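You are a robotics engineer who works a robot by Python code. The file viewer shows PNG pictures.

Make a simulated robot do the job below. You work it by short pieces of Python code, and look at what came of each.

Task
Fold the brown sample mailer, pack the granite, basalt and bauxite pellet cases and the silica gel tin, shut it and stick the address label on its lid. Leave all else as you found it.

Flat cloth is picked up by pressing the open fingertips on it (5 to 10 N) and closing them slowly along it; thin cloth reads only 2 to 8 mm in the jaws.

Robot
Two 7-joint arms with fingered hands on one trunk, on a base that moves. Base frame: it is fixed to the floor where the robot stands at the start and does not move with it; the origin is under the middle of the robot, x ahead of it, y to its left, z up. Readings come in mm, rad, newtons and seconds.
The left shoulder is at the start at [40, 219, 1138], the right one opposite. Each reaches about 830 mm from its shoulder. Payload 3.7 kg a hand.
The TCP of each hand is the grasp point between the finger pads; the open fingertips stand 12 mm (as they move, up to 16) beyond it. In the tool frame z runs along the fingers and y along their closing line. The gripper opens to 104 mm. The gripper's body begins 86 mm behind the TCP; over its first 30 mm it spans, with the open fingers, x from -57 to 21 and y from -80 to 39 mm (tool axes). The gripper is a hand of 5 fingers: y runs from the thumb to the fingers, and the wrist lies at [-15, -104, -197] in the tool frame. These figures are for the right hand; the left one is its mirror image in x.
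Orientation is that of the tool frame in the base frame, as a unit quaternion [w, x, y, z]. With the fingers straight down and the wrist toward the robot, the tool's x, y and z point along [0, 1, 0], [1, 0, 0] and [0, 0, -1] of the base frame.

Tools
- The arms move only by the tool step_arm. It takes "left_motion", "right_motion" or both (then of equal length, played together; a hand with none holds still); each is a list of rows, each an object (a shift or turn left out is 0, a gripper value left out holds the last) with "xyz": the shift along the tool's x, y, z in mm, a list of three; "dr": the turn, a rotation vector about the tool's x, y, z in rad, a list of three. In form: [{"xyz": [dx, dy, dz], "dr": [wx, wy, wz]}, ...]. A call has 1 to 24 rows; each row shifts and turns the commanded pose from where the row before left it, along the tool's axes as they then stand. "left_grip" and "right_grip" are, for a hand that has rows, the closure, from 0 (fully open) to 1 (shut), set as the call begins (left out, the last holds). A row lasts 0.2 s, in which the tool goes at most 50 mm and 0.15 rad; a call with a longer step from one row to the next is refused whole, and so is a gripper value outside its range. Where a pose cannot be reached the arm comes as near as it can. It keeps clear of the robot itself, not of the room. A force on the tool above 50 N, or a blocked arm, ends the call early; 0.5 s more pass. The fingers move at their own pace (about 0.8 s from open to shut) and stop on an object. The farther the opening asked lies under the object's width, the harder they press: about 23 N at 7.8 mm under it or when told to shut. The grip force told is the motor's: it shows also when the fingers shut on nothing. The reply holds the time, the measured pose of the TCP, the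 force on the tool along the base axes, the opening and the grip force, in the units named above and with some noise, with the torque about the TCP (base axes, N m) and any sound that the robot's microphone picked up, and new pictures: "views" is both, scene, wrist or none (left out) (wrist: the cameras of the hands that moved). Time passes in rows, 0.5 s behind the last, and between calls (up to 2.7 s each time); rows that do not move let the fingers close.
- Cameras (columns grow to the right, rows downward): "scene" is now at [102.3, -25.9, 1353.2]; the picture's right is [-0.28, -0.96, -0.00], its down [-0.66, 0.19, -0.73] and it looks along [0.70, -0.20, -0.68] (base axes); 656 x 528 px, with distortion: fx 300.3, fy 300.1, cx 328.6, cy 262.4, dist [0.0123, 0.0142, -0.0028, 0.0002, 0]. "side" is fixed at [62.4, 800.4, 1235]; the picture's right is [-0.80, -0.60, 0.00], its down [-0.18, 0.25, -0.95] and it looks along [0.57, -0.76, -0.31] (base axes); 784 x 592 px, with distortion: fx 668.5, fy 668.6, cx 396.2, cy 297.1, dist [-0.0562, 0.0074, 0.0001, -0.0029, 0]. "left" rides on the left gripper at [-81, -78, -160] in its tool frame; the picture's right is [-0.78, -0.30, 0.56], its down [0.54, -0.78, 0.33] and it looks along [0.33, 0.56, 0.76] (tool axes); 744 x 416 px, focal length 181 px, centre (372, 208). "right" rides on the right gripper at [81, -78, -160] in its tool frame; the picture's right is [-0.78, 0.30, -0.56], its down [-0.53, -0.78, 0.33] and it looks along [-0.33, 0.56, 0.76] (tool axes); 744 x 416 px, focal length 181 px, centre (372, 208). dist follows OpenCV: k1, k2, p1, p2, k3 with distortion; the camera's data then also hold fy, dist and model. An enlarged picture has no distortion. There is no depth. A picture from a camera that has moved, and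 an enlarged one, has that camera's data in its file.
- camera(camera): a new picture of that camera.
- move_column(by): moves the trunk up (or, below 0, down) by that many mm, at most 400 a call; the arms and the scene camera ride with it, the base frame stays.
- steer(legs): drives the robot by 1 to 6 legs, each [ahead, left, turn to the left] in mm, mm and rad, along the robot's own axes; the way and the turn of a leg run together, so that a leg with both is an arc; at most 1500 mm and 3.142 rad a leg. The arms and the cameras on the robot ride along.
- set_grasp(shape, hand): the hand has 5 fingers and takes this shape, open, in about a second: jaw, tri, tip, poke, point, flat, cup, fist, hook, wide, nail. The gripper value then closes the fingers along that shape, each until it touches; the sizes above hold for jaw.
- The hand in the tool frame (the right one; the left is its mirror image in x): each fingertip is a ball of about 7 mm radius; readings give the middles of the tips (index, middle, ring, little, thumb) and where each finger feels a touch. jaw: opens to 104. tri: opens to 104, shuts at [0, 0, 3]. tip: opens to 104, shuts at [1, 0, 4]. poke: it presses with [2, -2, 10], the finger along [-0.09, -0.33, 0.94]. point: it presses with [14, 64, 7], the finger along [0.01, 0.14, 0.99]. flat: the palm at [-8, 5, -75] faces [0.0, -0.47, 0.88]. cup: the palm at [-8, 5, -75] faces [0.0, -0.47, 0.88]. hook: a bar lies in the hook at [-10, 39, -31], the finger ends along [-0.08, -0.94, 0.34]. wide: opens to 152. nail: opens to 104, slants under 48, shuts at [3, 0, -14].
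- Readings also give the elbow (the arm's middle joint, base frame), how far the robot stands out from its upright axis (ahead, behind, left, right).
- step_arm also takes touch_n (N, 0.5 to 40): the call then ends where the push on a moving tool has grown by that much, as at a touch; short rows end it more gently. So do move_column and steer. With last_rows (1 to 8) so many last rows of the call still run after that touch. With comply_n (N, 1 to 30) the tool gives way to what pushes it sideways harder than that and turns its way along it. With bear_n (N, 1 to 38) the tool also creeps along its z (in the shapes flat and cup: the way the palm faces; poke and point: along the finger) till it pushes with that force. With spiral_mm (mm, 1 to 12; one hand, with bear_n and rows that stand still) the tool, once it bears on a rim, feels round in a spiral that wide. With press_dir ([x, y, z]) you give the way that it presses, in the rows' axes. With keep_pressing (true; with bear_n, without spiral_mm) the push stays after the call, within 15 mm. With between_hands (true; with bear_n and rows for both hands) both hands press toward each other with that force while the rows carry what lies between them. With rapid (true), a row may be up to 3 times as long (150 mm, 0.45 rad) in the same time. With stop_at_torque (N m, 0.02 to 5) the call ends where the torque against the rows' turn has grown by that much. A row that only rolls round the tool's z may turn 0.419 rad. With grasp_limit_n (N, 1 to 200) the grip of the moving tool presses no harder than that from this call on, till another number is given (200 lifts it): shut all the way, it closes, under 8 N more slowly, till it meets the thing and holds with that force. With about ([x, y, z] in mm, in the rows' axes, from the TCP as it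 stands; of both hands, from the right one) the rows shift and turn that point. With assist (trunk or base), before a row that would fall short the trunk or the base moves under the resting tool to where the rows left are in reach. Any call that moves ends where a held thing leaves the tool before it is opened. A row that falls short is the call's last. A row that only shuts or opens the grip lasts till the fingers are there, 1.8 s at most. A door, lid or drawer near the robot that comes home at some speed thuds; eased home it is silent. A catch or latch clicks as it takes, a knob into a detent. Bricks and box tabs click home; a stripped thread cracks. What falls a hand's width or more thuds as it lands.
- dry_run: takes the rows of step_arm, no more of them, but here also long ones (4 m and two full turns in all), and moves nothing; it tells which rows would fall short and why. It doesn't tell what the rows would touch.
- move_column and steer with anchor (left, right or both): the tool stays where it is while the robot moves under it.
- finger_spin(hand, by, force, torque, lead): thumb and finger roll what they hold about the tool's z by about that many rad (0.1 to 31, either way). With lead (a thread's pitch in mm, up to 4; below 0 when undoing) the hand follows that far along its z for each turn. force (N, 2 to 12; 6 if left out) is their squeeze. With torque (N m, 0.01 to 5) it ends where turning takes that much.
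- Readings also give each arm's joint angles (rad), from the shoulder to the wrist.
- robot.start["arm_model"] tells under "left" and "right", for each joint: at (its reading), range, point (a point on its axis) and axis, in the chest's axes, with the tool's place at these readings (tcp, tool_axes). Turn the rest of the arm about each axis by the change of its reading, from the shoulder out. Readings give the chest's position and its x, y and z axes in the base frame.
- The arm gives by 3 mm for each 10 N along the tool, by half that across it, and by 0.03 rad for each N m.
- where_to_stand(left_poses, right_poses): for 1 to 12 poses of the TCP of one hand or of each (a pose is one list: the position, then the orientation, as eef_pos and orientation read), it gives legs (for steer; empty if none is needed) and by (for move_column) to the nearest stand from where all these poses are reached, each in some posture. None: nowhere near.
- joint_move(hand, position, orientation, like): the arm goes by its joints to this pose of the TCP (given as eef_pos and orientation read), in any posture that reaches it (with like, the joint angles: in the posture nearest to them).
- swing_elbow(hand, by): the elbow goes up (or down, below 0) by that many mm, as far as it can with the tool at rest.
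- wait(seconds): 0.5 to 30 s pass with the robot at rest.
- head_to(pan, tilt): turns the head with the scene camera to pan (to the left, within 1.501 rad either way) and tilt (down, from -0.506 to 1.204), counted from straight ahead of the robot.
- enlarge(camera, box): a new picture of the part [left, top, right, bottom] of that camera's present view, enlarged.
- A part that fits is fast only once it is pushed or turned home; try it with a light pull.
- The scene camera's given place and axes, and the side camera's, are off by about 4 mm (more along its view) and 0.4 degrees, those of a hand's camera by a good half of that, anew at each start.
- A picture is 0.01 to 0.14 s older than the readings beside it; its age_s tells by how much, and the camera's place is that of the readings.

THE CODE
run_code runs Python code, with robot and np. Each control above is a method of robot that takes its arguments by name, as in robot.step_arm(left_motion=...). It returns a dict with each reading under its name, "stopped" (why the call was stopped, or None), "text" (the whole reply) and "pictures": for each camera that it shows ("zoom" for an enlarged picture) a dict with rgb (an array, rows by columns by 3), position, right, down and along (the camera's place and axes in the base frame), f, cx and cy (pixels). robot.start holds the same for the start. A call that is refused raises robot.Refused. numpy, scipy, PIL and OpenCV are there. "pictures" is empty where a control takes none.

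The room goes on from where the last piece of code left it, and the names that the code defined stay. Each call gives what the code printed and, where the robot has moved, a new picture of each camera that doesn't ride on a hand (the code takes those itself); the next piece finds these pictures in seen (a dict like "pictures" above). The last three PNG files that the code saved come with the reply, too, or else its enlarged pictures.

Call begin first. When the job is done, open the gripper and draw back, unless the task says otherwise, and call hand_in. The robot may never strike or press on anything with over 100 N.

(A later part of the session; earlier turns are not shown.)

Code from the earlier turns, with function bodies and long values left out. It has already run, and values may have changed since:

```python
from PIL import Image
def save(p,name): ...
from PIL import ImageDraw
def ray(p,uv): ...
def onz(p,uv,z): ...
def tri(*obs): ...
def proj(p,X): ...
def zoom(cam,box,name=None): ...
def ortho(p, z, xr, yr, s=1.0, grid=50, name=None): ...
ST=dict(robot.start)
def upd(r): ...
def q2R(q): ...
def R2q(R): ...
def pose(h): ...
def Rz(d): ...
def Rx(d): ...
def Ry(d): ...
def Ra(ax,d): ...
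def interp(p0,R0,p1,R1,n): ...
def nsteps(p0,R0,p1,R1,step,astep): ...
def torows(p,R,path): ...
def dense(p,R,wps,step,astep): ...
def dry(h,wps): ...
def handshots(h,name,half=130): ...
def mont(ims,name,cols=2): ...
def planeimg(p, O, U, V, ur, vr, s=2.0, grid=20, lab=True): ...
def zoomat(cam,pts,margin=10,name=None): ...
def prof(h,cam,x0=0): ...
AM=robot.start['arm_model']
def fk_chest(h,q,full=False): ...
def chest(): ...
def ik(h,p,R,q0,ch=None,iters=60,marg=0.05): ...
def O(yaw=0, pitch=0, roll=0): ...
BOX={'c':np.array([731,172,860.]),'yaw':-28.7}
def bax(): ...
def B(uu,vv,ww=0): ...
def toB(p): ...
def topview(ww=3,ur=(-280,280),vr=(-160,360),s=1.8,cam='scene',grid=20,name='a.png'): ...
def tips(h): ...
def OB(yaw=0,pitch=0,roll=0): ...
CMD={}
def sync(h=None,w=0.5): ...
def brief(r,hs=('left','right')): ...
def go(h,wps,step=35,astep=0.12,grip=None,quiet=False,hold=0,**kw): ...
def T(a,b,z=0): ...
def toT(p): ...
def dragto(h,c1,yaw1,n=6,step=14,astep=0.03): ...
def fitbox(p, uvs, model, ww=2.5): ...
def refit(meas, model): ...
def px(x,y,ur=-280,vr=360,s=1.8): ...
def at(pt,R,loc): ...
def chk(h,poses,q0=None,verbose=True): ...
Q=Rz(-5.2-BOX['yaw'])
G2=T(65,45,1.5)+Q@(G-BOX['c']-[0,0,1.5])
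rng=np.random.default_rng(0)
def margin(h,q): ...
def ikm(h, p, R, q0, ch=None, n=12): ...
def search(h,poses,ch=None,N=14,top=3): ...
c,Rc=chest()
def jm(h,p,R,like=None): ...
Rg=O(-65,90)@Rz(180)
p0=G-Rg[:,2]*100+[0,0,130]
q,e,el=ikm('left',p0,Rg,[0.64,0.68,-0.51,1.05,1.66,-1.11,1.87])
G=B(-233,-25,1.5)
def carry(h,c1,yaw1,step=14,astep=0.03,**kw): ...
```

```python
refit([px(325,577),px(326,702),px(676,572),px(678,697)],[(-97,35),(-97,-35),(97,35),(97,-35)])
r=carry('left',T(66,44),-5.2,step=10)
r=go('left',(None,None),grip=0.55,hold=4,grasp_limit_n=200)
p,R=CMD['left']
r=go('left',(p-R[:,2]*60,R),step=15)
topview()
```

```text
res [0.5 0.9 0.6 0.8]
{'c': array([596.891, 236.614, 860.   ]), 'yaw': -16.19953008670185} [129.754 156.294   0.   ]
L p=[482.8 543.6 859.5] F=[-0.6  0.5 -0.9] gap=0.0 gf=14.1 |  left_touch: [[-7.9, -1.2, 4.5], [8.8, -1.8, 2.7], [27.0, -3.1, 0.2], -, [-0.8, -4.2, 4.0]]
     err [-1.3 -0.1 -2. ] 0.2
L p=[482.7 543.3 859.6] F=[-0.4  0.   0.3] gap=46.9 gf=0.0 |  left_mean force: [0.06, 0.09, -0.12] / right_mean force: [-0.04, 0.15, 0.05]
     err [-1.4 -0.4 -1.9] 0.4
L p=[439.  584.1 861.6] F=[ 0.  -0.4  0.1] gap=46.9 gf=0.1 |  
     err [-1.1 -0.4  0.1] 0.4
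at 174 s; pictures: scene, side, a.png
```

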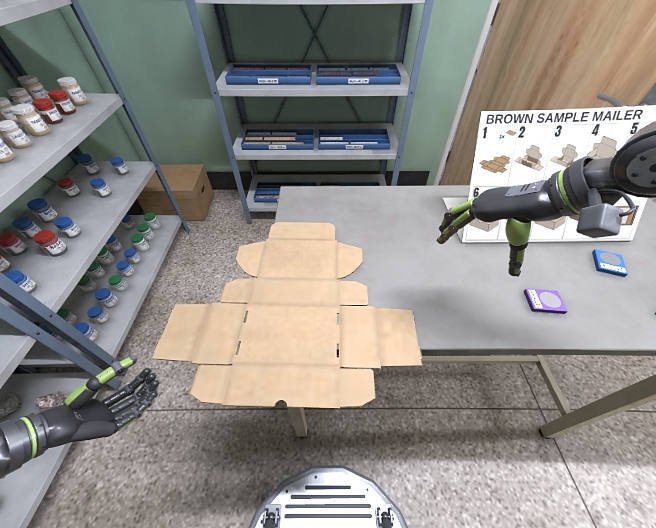

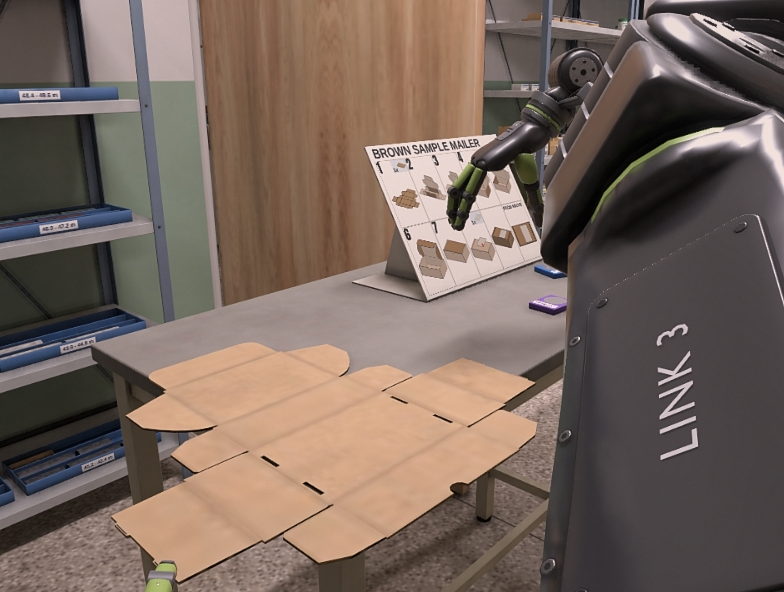

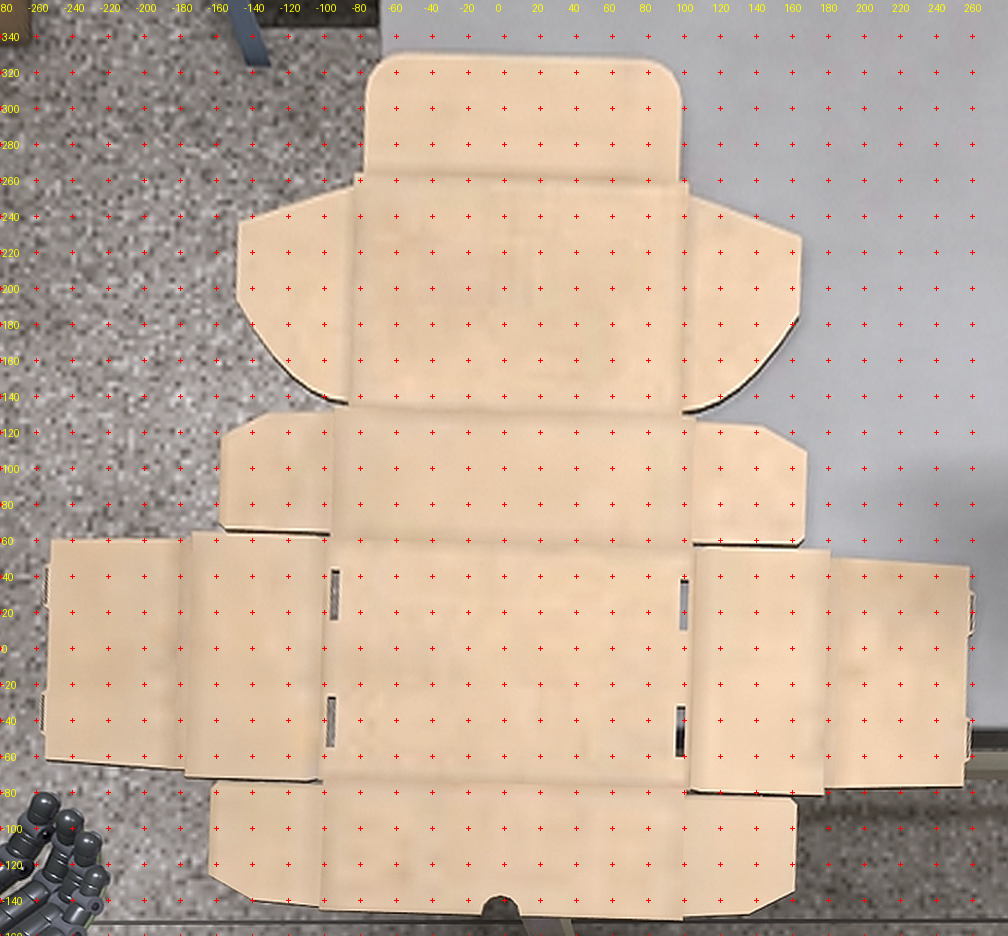

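```python
refit([px(335,595),px(331,722),px(684,605),px(680,731)],[(-97,35),(-97,-35),(97,35),(97,-35)])
def frame2(a_t,b_t,a_w,b_w):
    # rotation taking tool vectors a_t,b_t onto world vectors a_w (exact), b_w (nearest)
    def fr(a,b):
        a=np.array(a,float); a/=np.linalg.norm(a); b=np.array(b,float); b=b-a*(a@b); b/=np.linalg.norm(b); return np.array([a,b,np.cross(a,b)]).T
    return fr(a_w,b_w)@fr(a_t,b_t).T
FT=np.array([0,0.78,0.62]); NT=np.array([0,-0.62,0.78]); LM=np.array([10.5,105,-19.])
def backpose(th,uu,rad=72,inc=20,off=8):
    u,v,w=bax(); t=np.radians(th); er=np.cos(t)*v+np.sin(t)*w; n=-np.sin(t)*v+np.cos(t)*w
    i=np.radians(inc); f=np.cos(i)*u+np.sin(i)*n
    R=frame2(FT,NT,f,n)
    return at(B(uu,67,2)+rad*er-off*n,R,LM)
BW=[backpose(-15,-150),backpose(-12,-88),backpose(10,-88),backpose(25,-80),backpose(45,-65,inc=16),backpose(70,-65,inc=12),backpose(95,-65,inc=8),backpose(120,-65,inc=6)]
c,Rc=chest()
for d in ([0,0,-100],[60,0,-100],[60,0,-160],[60,60,-120]):
    print(d); search('left',BW,(c+d,Rc),N=10)
print(ST['left_joint angles'])
```

```text
res [0.3 0.4 0.1 0.2]
{'c': array([482.224, 309.115, 860.   ]), 'yaw': -6.788377596293909} [67.944 35.528  0.   ]
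[0, 0, -100]
[60, 0, -100]
[60, 0, -160]
  m=0.05 [ 0.47  0.48  0.07  0.85  2.52 -1.84  1.86] -> [ 0.46  0.97 -0.35  1.69  2.46 -1.64 -0.28] elbow [359. 616. 803.]
[60, 60, -120]
  m=0.06 [ 0.46  0.38  0.    0.82  2.46 -1.8   1.73] -> [ 0.47  0.85 -0.47  1.72  2.34 -1.52 -0.3 ] elbow [359. 645. 829.]
[-1.061, 1.009, 0.407, 2.023, 2.009, -0.414, 1.848]
at 174 s; pictures: none, as the robot has not moved
```

```python
def stand(x,y,hd,z): return (np.array([x,y,z],float),Rz(hd))
RM=np.array([-10.5,105,-19.])
HOLD=lambda yaw=40,pitch=5,uv=(-10,30),h=10.5: at(B(uv[0],uv[1],h),OB(yaw,pitch),RM)
for s in [(150,400,-15,1100),(150,450,-25,1100),(180,500,-30,1100),(130,420,-25,1070),(200,560,-40,1120)]:
    print(s); search('left',BW,stand(*s),N=8,top=2); print(' right'); search('right',[HOLD()],stand(*s),N=4,top=1)
```

```text
(150, 400, -15, 1100)
  m=0.22 [ 0.21  0.32  0.18  1.11  2.41 -1.66  1.72] -> [ 0.21  0.84 -0.28  1.91  2.22 -1.34 -0.23] elbow [349. 682. 810.]
 right
(150, 450, -25, 1100)
  m=0.32 [ 0.04  0.27  0.35  1.29  2.4  -1.57  1.72] -> [-0.02  0.83 -0.07  2.04  2.14 -1.23 -0.16] elbow [346. 704. 797.]
 right
  m=0.08 [ 0.7   0.77 -0.94  2.43  0.88 -1.27  0.35] -> [ 0.7   0.77 -0.94  2.43  0.88 -1.27  0.35] elbow [152. -22. 927.]
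(180, 500, -30, 1100)
  m=0.32 [-0.1   0.2   0.36  1.48  2.4  -1.46  1.67] -> [-0.11  0.81 -0.08  2.19  2.03 -1.06 -0.08] elbow [347. 739. 790.]
 right
  m=0.10 [ 1.49  1.02 -1.79  2.41 -2.13  0.72 -2.67] -> [ 1.49  1.02 -1.79  2.41 -2.13  0.72 -2.67] elbow [ 132.  -23. 1082.]
(130, 420, -25, 1070)
 right
  m=0.11 [ 1.83  0.67 -2.03  2.4   0.82 -0.73  1.08] -> [ 1.83  0.67 -2.03  2.4   0.82 -0.73  1.08] elbow [ 224.  -66. 1131.]
(200, 560, -40, 1120)
  m=0.24 [-0.23  0.11  0.42  1.55  2.41 -1.4   1.55] -> [-0.28  0.77 -0.05  2.28  1.88 -0.88 -0.05] elbow [358. 773. 810.]
  m=0.17 [ 0.29  1.09 -1.29  1.55 -2.37 -1.42  0.39] -> [ 1.49  1.33 -2.25  2.28 -2.64 -0.4  -1.62] elbow [586. 880. 964.]
 right
  m=0.24 [ 0.37  0.51 -0.41  2.2  -2.05  1.54  2.76] -> [ 0.37  0.51 -0.41  2.2  -2.05  1.54  2.76] elbow [ 85. 180. 866.]
at 174 s; pictures: none, as the robot has not moved
```

```python
s=(150,440,-22,1100)
resL=search('left',BW,stand(*s),N=8,top=2)
resR=search('right',[HOLD(68,0)],stand(*s),N=5,top=3)
p,R=CMD['left']
r=go('left',[(p+[-10,80,0],R),(p+[0,80,250],R)])
print(ST['left_joint angles'])
r=go('right',((450,-60,1150),O(45)))
print(ST['robot x, y, heading'])
```

```text
m=0.38 [ 0.85  0.78 -0.89  2.13  1.41 -1.31 -0.33] -> [ 0.85  0.78 -0.89  2.13  1.41 -1.31 -0.33] elbow [198. -41. 954.]
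  m=0.21 [ 0.75  0.71 -0.76  2.13 -1.78  1.41  2.8 ] -> [ 0.75  0.71 -0.76  2.13 -1.78  1.41  2.8 ] elbow [198. -26. 929.]
L p=[ 437.1  664.6 1109.7] F=[0.8 0.2 0.2] gap=46.9 gf=0.0 |  
     err [-3.   0.1 -1.8] 0.3
[-0.819, 0.867, 1.33, 2.11, 1.963, -1.414, 2.452]
R p=[ 448.8  -58.9 1147.6] F=[-0.8  0.3  0.2] gap=96.1 gf=0.1 |  
     err [-1.2  1.1 -2.4] 0.4
[82.3, 267.2, -0.091]
at 180 s; pictures: scene, side
```

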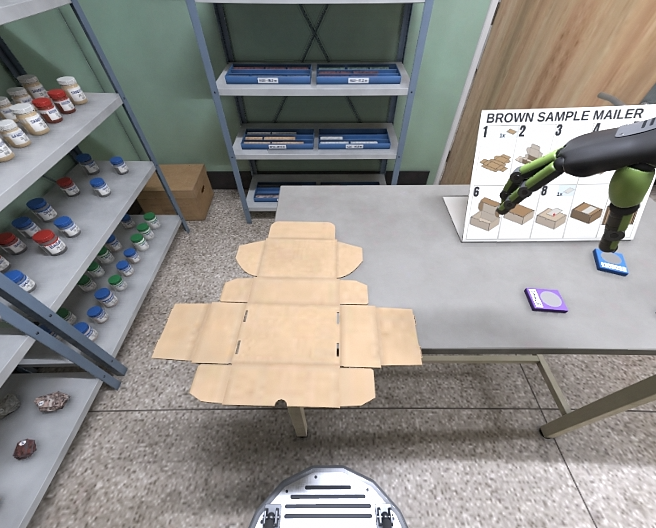

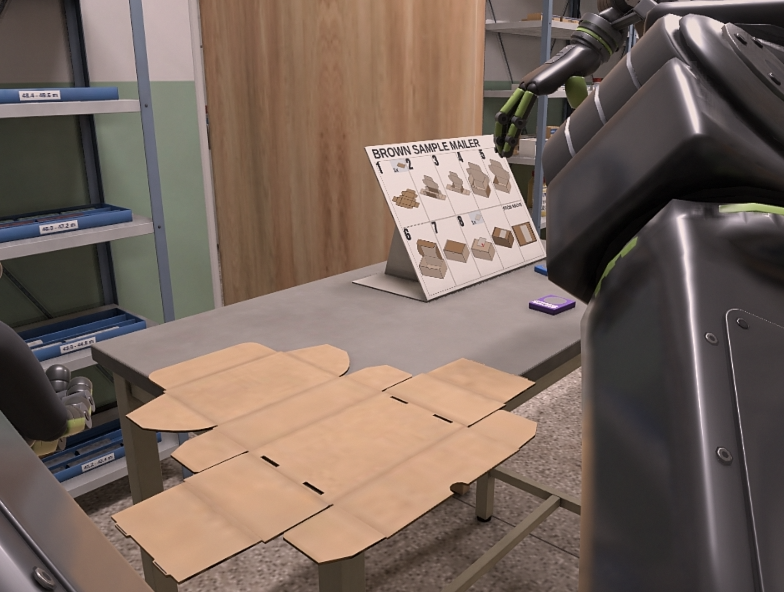

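```python
def drive(x,y,hd):
    x0,y0,h0=ST['robot x, y, heading']; d=Rz(-np.degrees(h0))[:2,:2]@np.array([x-x0,y-y0]); legs=[]
    if np.linalg.norm(d)>2: legs.append([float(d[0]),float(d[1]),0.0])
    if abs(np.radians(hd)-h0)>0.01: legs.append([0.0,0.0,float(np.radians(hd)-h0)])
    r=upd(robot.steer(legs=legs)); brief(r); print(ST['robot x, y, heading'],ST['chest position'],ST['stands out']); sync(); return r
def column(z):
    r=upd(robot.move_column(by=float(z-ST['chest position'][2]))); brief(r); print(ST['chest position']); sync(); return r
def look(pt):
    c,Rc=chest(); d=Rc.T@(np.array(pt)-c-Rc@np.array([80,0,215.]))
    return upd(robot.head_to(pan=float(np.clip(np.arctan2(d[1],d[0]),-1.5,1.5)),tilt=float(np.clip(np.arctan2(-d[2],np.hypot(d[0],d[1])),-0.5,1.2))))
drive(150,445,-23)
column(1100)
look(B(-30,60,30))
topview()
q=np.array([0.04,0.27,0.35,1.29,2.4,-1.57,1.72])
for P in BW:
    q,e,el=ikm('left',*P,q); print(round(e,3),np.round(q,2),np.round(el),round(margin('left',q),2))
```

```text
L p=[ 611.5  712.9 1111. ] F=[-0.6 -0.9 -0.2] gap=46.9 gf=0.0 | R p=[ 399.1   20.9 1148.8] F=[ 0.8  0.4 -1.2] gap=96.1 gf=0.1 |  
[152.0, 445.9, -0.408] [150.2, 444.1, 1202.9] [473.0, 315.0, 593.0, 592.0]
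L p=[ 610.6  713.8 1009.7] F=[0.3 0.8 0.3] gap=46.9 gf=0.0 | R p=[ 398.7   20.3 1044.6] F=[-0.3  0.  -0.9] gap=96.1 gf=0.0 |  
[150.7, 444.5, 1103.5]
0.001 [ 0.07  0.28  0.31  1.26  2.4  -1.59  1.71] [346. 702. 802.] 0.42
0.0 [ 0.1   0.22  0.2   1.29  2.37 -1.49  1.61] [347. 679. 798.] 0.49
0.0 [ 0.22  0.3   0.1   1.21  2.43 -1.65  1.29] [390. 686. 813.] 0.36
0.0 [ 0.29  0.37 -0.01  1.2   2.46 -1.7   1.07] [414. 696. 826.] 0.3
0.0 [ 0.31  0.47 -0.11  1.36  2.43 -1.64  0.82] [427. 720. 840.] 0.37
0.0 [ 0.28  0.62 -0.17  1.59  2.37 -1.54  0.51] [428. 764. 859.] 0.47
0.001 [ 0.17  0.75 -0.16  1.84  2.28 -1.38  0.18] [411. 807. 876.] 0.58
0.0 [ 0.03  0.85 -0.15  2.02  2.17 -1.22 -0.19] [391. 840. 893.] 0.49
at 191 s; pictures: scene, side, a.png
```

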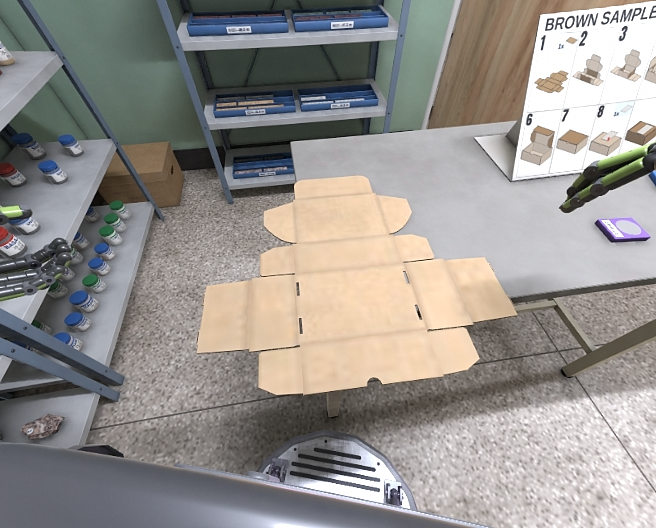

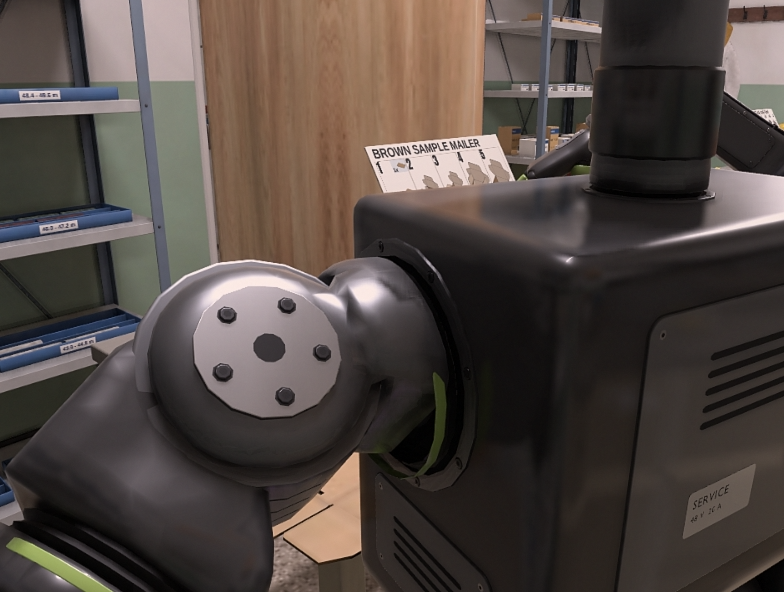

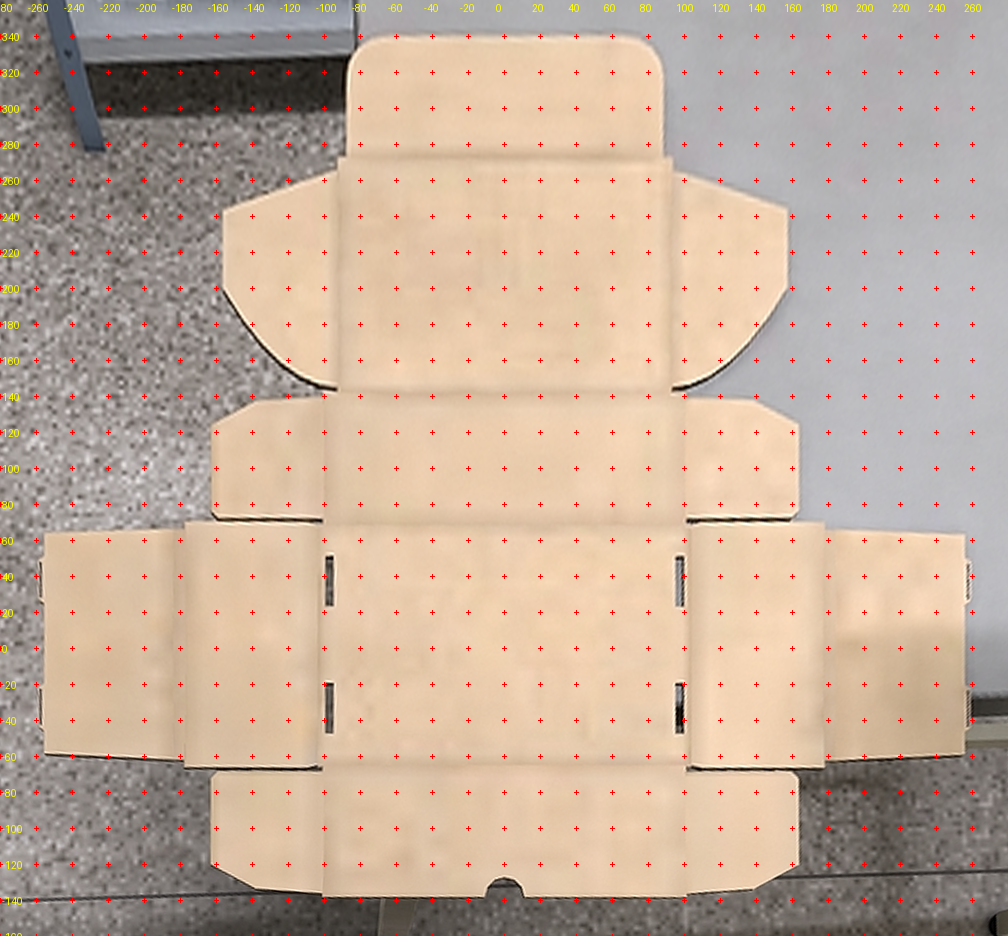

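```python
upd(robot.set_grasp(shape='flat',hand='right')); upd(robot.set_grasp(shape='flat',hand='left')); sync()
print(ST['right_fingertips'],ST['left_fingertips'])
P=HOLD(68,0,(-10,22),60)
q,e,el=ikm('right',*P,[0.85,0.78,-0.89,2.13,1.41,-1.31,-0.33]); print(q,e)
r=go('right',[(P[0]+[0,0,60],P[1]),P]); print(ST['right_joint angles'])
r=go('right',HOLD(68,0,(-10,22),22),quiet=True)
def press(h,n,maxd=30,d=(0,0,-1)):
    p,R=CMD[h]; d=np.array(d,float)
    r=go(h,(p+d*maxd,R),step=2,touch_n=2.0,quiet=True)
    for k in range(8):
        r=upd(robot.wait(seconds=0.5)); f=-np.array(ST[h+'_wrist_force'])@d
        if abs(f-n)<1.2: break
        p,R=CMD[h]; go(h,(p+d*np.clip((n-f)*0.4,-3,3),R),quiet=True)
    brief(r,(h,)); return r
press('right',9)
print([np.round(toB(t),1) for t in tips('right')])
BW=[backpose(-20,-230,65),backpose(-15,-92,65),backpose(0,-92,65),backpose(15,-92,65),backpose(28,-85,65),backpose(45,-65,68,inc=16),backpose(70,-65,68,inc=12),backpose(95,-65,68,inc=8),backpose(120,-65,68,inc=6)]
p,R=BW[0]; p0=p+[0,60,200]
q,e,el=ikm('left',p0,R,[0.07,0.28,0.31,1.26,2.4,-1.59,1.71]); print(p0,q,e,ST['left_joint angles'])
dry('left',[(p0,R)]+BW)
```

```text
[[11.4, 92.5, -20.8], [-11.4, 106.0, -20.0], [-31.7, 95.5, -20.1], [-54.7, 73.8, -32.8], [40.8, 56.8, -47.0]] [[-12.2, 95.7, -25.2], [11.2, 106.0, -18.5], [33.0, 97.3, -24.0], [55.0, 75.8, -35.2], [-39.2, 57.0, -47.4]]
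[ 1.204  0.876 -1.162  2.16   1.607 -1.171 -0.265] 0.0007545130866050304
R p=[445.2 230.3 903.9] F=[-0.8 -0.4 -0.3] gap=0.0 gf=0.1 |  
     err [-0.3  0.8  2.9] 0.2
[0.998, 0.78, -0.894, 2.168, 1.525, -1.361, -0.248]
R p=[448.  229.6 848.9] F=[-0.6 -1.2  1.6] gap=0.0 gf=0.1 |  right_touch: [-, [-11.4, 107.0, -13.6], -, -, -] / stopped in row 10 (right hand): the force on the tool changed by as much as was asked; the commanded pose now lies on the row's line, as far along as the tool got
     err [ 2.5  0.1 15.9] 0.3
R p=[447.8 230.7 844.3] F=[-0.2  0.1  7.9] gap=0.0 gf=0.1 |  left_mean force: [-0.2, 0.34, 0.4] / right_mean force: [0.05, -0.8, 6.78] / right_touch: [-, [-10.8, 105.5, -15.8], -, -, -]
[array([-11. ,   0.3,  10.4]), array([-12.6,  25.2,   6.8]), array([ 3.4, 42. , 11.6]), array([34.5, 52.6, 20.5]), array([ 15. , -42.1,  32.5])]
[ 672.156  672.354 1076.869] [ 0.067  0.466  0.745  1.663  2.459 -1.46   2.447] 5.5130147483969375e-05 [-0.815, 0.86, 1.323, 2.11, 1.958, -1.41, 2.44]
every row is in reach
left fingertips at the last pose, as now bent (base frame): [[520.0, 379.0, 943.0], [531.0, 367.0, 924.0], [542.0, 374.0, 904.0], [555.0, 398.0, 885.0], [509.0, 425.0, 966.0]]
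at 207 s; pictures: scene, side
```

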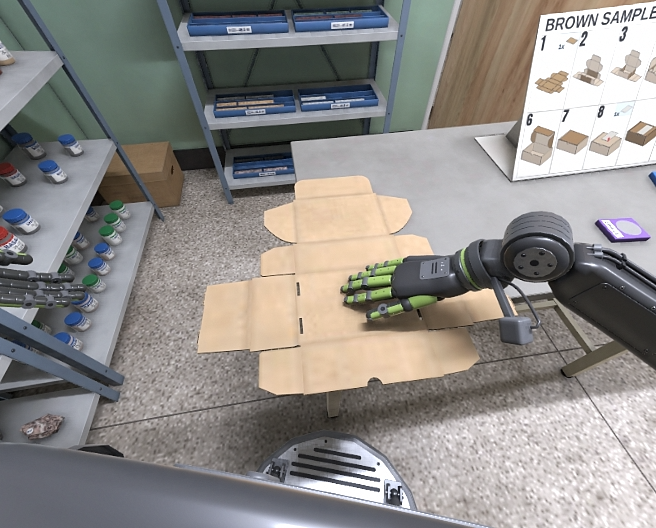

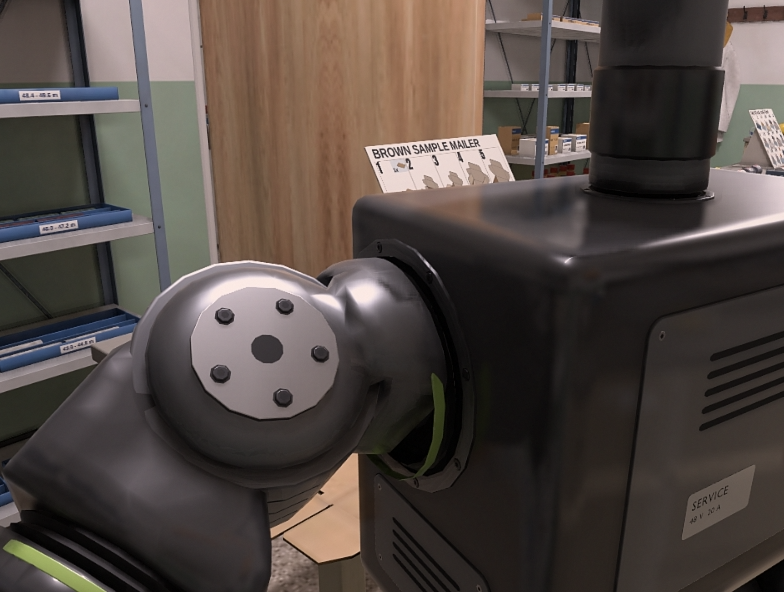

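```python
r=go('right',HOLD(68,0,(-10,22),25),quiet=True); sync('right')
r=go('right',HOLD(68,0,(-30,10),18),quiet=True)
press('right',11)
r=go('left',[(p0,R),BW[0]]); sync('left'); r=go('left',BW[0],quiet=True)
r=go('left',BW[1],step=15,touch_n=4); print([np.round(toB(t),1) for t in tips('left')])
def view(ur=(-260,260),vr=(-140,300),wr=(0,200),name='a.png',cam='scene'):
    return zoomat(cam,[B(a,b,c) for a in ur for b in vr for c in wr],2,name)
r=go('left',BW[2:4],step=6,astep=0.05,hold=3)
view(wr=(0,60))
```

```text
R p=[437.  250.3 847. ] F=[0.8 0.4 2.1] gap=96.1 gf=0.0 |  right_touch: [-, [-10.7, 107.6, -15.9], -, -, -] / stopped in row 9 (right hand): the force on the tool changed by as much as was asked; the commanded pose now lies on the row's line, as far along as the tool got
     err [ 1.1 -0.5 18. ] 0.5
R p=[437.5 251.3 842.7] F=[-1.   0.3 10.4] gap=96.1 gf=0.0 |  left_mean force: [-0.44, 0.18, 0.0] / right_mean force: [-0.74, -0.79, 11.12] / right_touch: [-, [-11.0, 105.8, -16.0], -, -, -]
L p=[673.1 612.7 873.7] F=[-0.4 -0.7  0.6] gap=95.9 gf=0.2 |  right_touch: [-, [-11.0, 106.0, -15.0], -, -, -]
     err [ 0.9  0.3 -3.2] 0.2
L p=[651.7 473.4 885.3] F=[-0.4  0.3  0.3] gap=95.9 gf=0.0 |  right_touch: [-, [-9.5, 106.6, -15.2], -, -, -]
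     err [-2.5 -2.1  1. ] 0.4
[array([-100.1,  146.5,  -29.8]), array([-88.6, 124.8, -21.9]), array([-98.2, 103.1, -17.3]), array([-122.1,   80.8,  -15.4]), array([-143.8,  170.2,  -45.6])]
L p=[632.2 476.9 921.7] F=[ 0.2 -0.4 -3.4] gap=95.9 gf=0.1 |  left_mean force: [0.34, 0.03, -3.14] / left_touch: [[-11.1, 94.0, -19.5], [9.4, 103.8, -15.1], -, -, -] / right_mean force: [-1.03, 0.34, 10.95] / right_touch: [-, [-10.3, 106.8, -15.7], -, -, -]
     err [ 0.2 -1.3 -1.7] 0.4
at 233 s; pictures: scene, side, a.png
```

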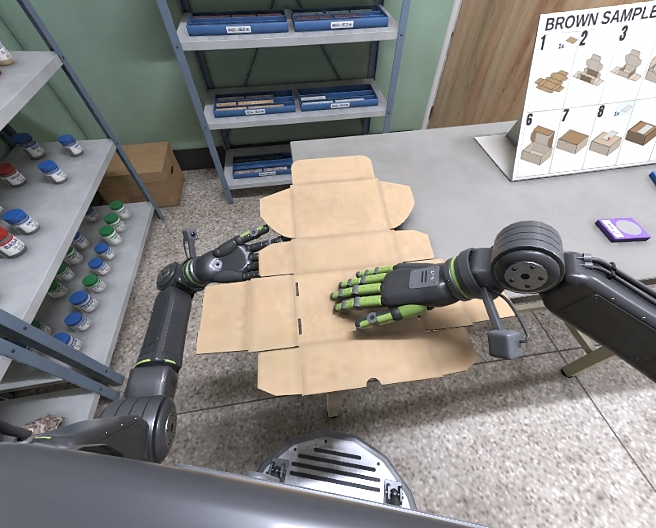

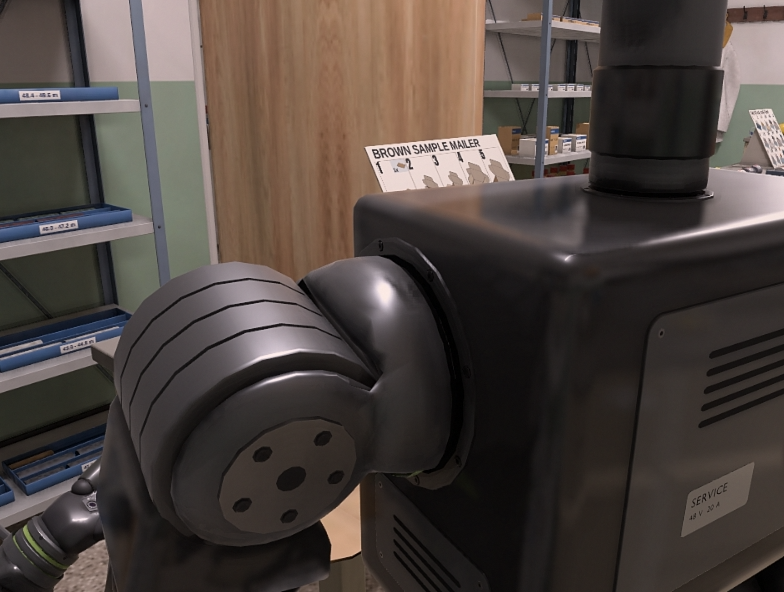

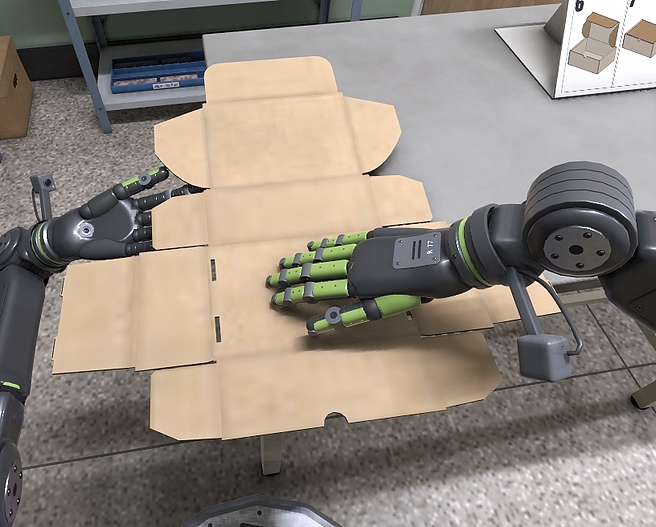

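```python
def arcB(t0,t1,f,d=5):
    n=max(1,int(np.ceil(abs(t1-t0)/d))); return [f(t0+(t1-t0)*i/n) for i in range(1,n+1)]
def bp(t): return backpose(t,np.interp(t,[15,28,45],[-92,-85,-62]),np.interp(t,[28,60],[65,72]),np.interp(t,[28,45,70,95,120],[20,17,14,11,9]))
r=go('left',arcB(15,40,bp),step=12,hold=3)
r=go('left',arcB(40,70,bp),step=12,hold=3)
view()
```

```text
L p=[596.2 456.3 945.9] F=[ 2.   1.6 -2.7] gap=0.0 gf=0.0 |  left_mean force: [2.39, 1.57, -3.78] / left_touch: [[-12.0, 95.4, -19.9], [10.1, 104.0, -13.5], -, -, -] / right_mean force: [-2.34, -0.66, 13.97] / right_touch: [-, [-11.1, 105.7, -16.6], -, -, -]
     err [-1.1 -0.6 -2.1] 0.5
L p=[546.2 449.6 956.9] F=[ 3.   0.8 -0.7] gap=96.1 gf=0.1 |  left_mean force: [2.47, -0.57, -1.74] / left_touch: [[-11.9, 92.7, -18.4], [9.6, 104.0, -13.8], -, -, -] / right_mean force: [-1.01, 0.67, 11.79] / right_touch: [-, [-11.6, 106.0, -15.6], -, -, -]
     err [ 1.  -2.8 -0.7] 0.4
at 237 s; pictures: scene, side, a.png
```

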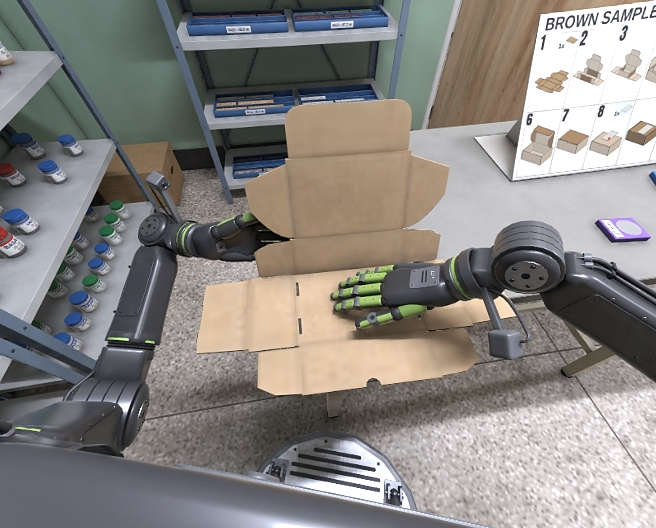

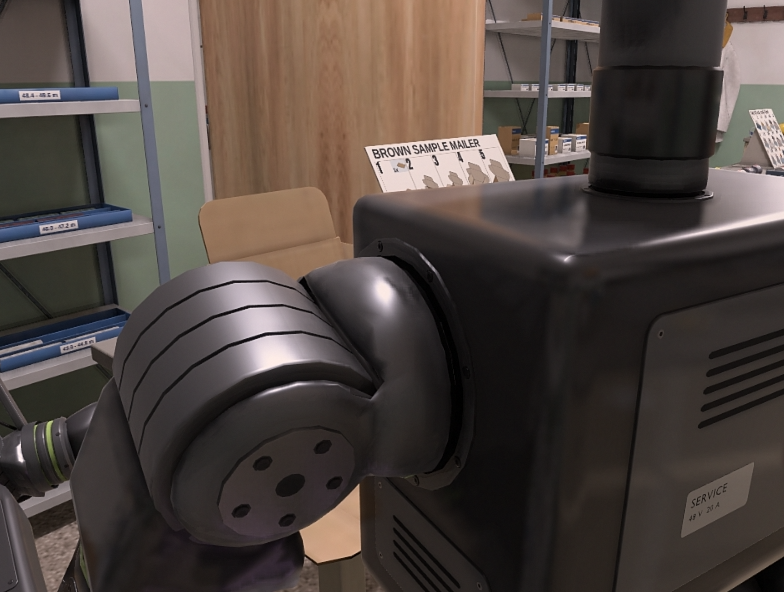

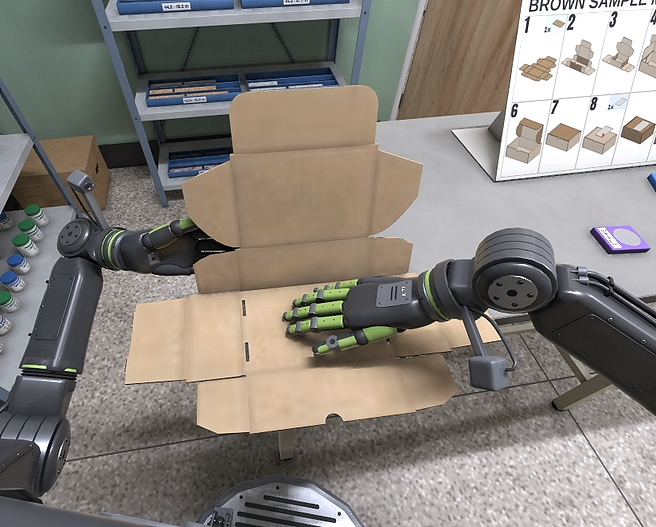

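```python
ANG=dict(F=0,Bk=0,L=0,T=0,DL=0,DR=0,FL=0,FR=0,BL=0,BR=0,SL=0,SR=0,IL=0,IR=0)
def panels(A):
    u,v,w=bax(); P={}
    def fold(o,e,n,t,ang):  # origin on hinge, outward e, inner normal n, along-hinge t
        a=np.radians(ang); return o,np.cos(a)*e+np.sin(a)*n,-np.sin(a)*e+np.cos(a)*n,t
    def poly(F,pts): return np.array([F[0]+a*F[1]+b*F[3] for a,b in pts])
    P['base']=np.array([B(a,b,2) for a,b in[(-103,-66.5),(103,-66.5),(103,66.5),(-103,66.5)]])
    ear=[(0,3),(62.5,3),(62.5,54),(38,67),(0,70)]
    for nm,s,H in(('F',-1,72),('Bk',1,74)):
        F=fold(B(0,s*66.5,2),s*v,w,u,A[nm]); P[nm]=poly(F,[(0,-100.5),(H,-100.5),(H,100.5),(0,100.5)]); P['_'+nm]=F
        for sd,k in((-1,'L'),(1,'R')):
            E=fold(F[0]+sd*100.5*u,sd*u,F[2],F[1],A[nm[0]+k]); P[nm[0]+k]=poly(E,ear); P['_'+nm[0]+k]=E
    F=P['_Bk']; L=fold(F[0]+74*F[1],F[1],F[2],u,A['L']); P['L']=poly(L,[(0,-92),(130,-92),(130,92),(0,92)]); P['_L']=L
    Tk=fold(L[0]+130*L[1],L[1],L[2],u,A['T']); P['T']=poly(Tk,[(0,-88),(47,-88),(61,-82),(67,-68),(67,68),(61,82),(47,88),(0,88)]); P['_T']=Tk
    for sd,k in((-1,'L'),(1,'R')):
        D=fold(L[0]+sd*92*u,sd*u,L[2],L[1],A['D'+k]); P['D'+k]=poly(D,[(0,3),(15,6),(33,18),(50,37),(65,59),(65,102),(0,124)]); P['_D'+k]=D
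        S=fold(B(sd*103,0,2),sd*u,w,v,A['S'+k]); P['S'+k]=poly(S,[(0,-68),(75,-68),(75,68),(0,68)]); P['_S'+k]=S
        M=fold(S[0]+75*S[1],S[1],S[2],v,A['I'+k]/2); I=fold(M[0]+6*M[1],M[1],M[2],v,A['I'+k]/2); P['I'+k]=poly(I,[(0,-64),(71,-61),(71,61),(0,64)]); P['_I'+k]=I
    return P
def overlay(p,name='a.png',A=None,scale=1.5,only=None):
    I=Image.fromarray(np.asarray(p['rgb']).astype(np.uint8)); I=I.resize((int(I.width*scale),int(I.height*scale)),Image.BICUBIC); d=ImageDraw.Draw(I)
    for k,pl in panels(A or ANG).items():
        if k[0]=='_' or (only and k not in only): continue
        for x,y in (proj(p,pl)+0.5)*scale-0.5: d.ellipse([x-2,y-2,x+2,y+2],fill=(255,0,0))
        uv=(proj(p,pl)+0.5)*scale-0.5; d.line([tuple(t) for t in uv]+[tuple(uv[0])],fill=(0,90,255),width=1)
    if name: I.save(name)
    return I
from scipy.optimize import least_squares
def fitang(obs,keys,pose_too=False,scale=1.0):
    # obs: (pic,(x,y),panel,vertex)
    c0=BOX['c'].copy(); y0=BOX['yaw']
    def setx(x):
        for k,val in zip(keys,x): ANG[k]=float(val)
        if pose_too: BOX['c']=c0+[x[-3],x[-2],0]; BOX['yaw']=y0+x[-1]
    def f(x):
        setx(x); P=panels(ANG); return np.concatenate([proj(p,P[k][i])[0]-(np.array(uv)+0.5)/scale+0.5 for p,uv,k,i in obs])
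    s=least_squares(f,[ANG[k] for k in keys]+([0,0,0] if pose_too else [])); setx(s.x)
    print({k:round(ANG[k],1) for k in keys},'res',np.round(s.fun,1),BOX if pose_too else '')
r=go('left',arcB(70,95,bp),step=12,hold=3)
r=go('left',arcB(95,112,bp),step=12,hold=3)
ANG['Bk']=112; z1=view(wr=(0,270)); overlay(z1,'a.png')
r=go('left',arcB(112,95,bp),step=12,hold=3)
r=go('left',arcB(95,80,bp),step=12,hold=3)
r=go('left',arcB(80,60,bp),step=12,hold=3)
ANG['Bk']=80; z1=view(wr=(0,270),name=None); overlay(z1,'b.png')
```

```text
L p=[502.2 455.8 940.4] F=[ 2.7 -0.8 -0.2] gap=0.0 gf=0.1 |  left_mean force: [2.49, -0.96, -0.48] / left_touch: [[-11.7, 93.1, -18.2], [9.8, 101.9, -13.8], [32.3, 95.1, -17.9], -, -] / right_mean force: [-0.57, 1.31, 11.38] / right_touch: [-, [-10.8, 106.5, -14.3], -, -, -]
     err [-0.   1.6  1.2] 0.4
L p=[480.4 453.  918.4] F=[1.1 0.8 0.5] gap=0.0 gf=0.1 |  left_mean force: [2.08, 0.15, 0.49] / left_touch: [[-11.7, 92.5, -19.4], [10.3, 102.8, -14.7], [31.3, 94.5, -18.5], -, -] / right_mean force: [-0.88, 0.91, 11.72] / right_touch: [-, [-10.5, 105.5, -15.2], -, -, -]
     err [-0.2 -2.1  2.1] 0.4
L p=[502.8 453.2 939.9] F=[ 1.7 -0.4 -0.7] gap=96.2 gf=0.0 |  left_mean force: [1.47, 0.02, 0.24] / left_touch: [-, [9.8, 102.5, -14.8], [33.7, 94.1, -19.6], [54.9, 73.2, -31.7], -] / right_mean force: [-0.93, 0.68, 11.51] / right_touch: [-, [-10.8, 106.3, -14.6], -, -, -]
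     err [ 0.6 -1.   0.7] 0.1
L p=[525.4 451.8 953.4] F=[ 0.1 -0.4  0. ] gap=96.2 gf=0.1 |  left_mean force: [0.87, -0.19, -0.14] / left_touch: [-, [10.8, 103.2, -12.5], [33.2, 94.9, -18.0], -, -] / right_mean force: [-0.62, 0.87, 11.54] / right_touch: [-, [-9.9, 106.1, -14.7], -, -, -]
     err [-1.7 -1.4  0.7] 0.3
L p=[562.2 449.8 959.1] F=[-0.3  0.  -0.1] gap=96.2 gf=0.1 |  left_mean force: [-0.18, 0.03, -0.31] / right_mean force: [-0.77, 0.53, 11.5] / right_touch: [-, [-10.7, 105.6, -14.6], -, -, -]
     err [-1.5 -1.6  0.2] 0.6
at 247 s; pictures: scene, side, a.png, b.png
```

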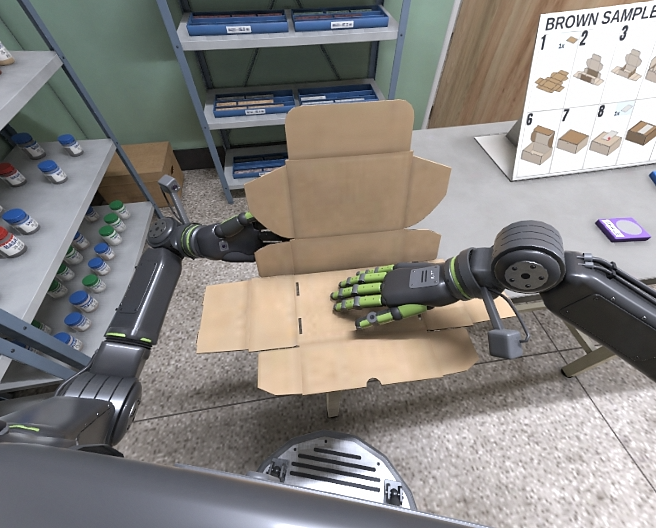

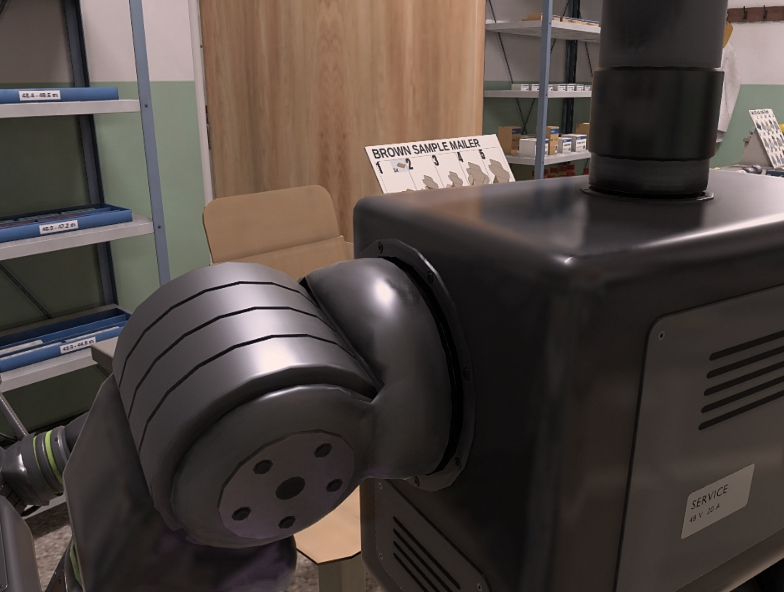

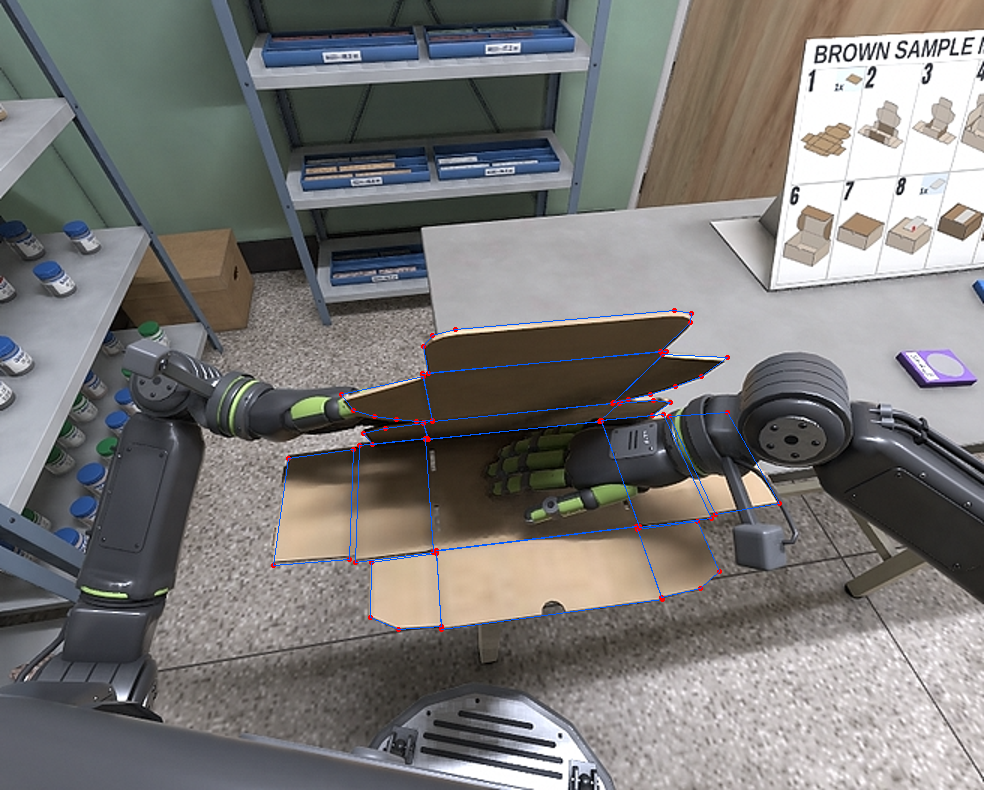

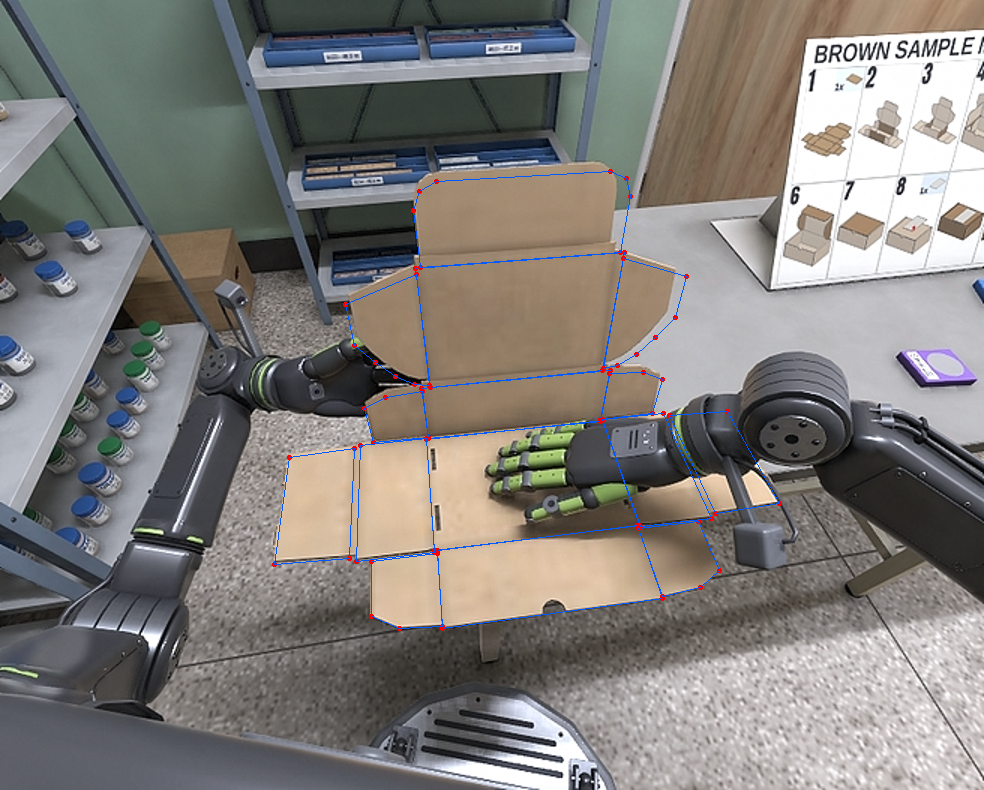

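```python
fitang([(z1,(414,255),'L',1),(z1,(615,241),'L',2),(z1,(673,265),'DR',5)],['Bk','L'],scale=1.5)
upd(robot.wait(seconds=15))
z2=view(wr=(0,270),name=None); overlay(z2,'a.png')
for yaw in (40,50,55):
    q,e,el=ikm('right',*HOLD(yaw,5,(-35,-5)),ST['right_joint angles']); print(yaw,q,e,el)
```

```text
{'Bk': 68.7, 'L': 3.9} res [ 0.6  0.5 -1.5  0.1  0.6  0.6] 
40 [ 1.202  0.83  -1.553  2.463  0.79  -1.025  0.745] 0.09627966413486232 [ 210.586  -56.508 1020.73 ]
50 [ 0.794  0.864 -1.078  2.463  0.978 -1.136  0.272] 0.01827620461439969 [161.338 -45.33  957.191]
55 [ 0.903  0.917 -1.17   2.429  1.084 -1.035  0.171] 8.956608912746579e-05 [161.462 -57.177 982.131]
at 262 s; pictures: scene, side, a.png
```

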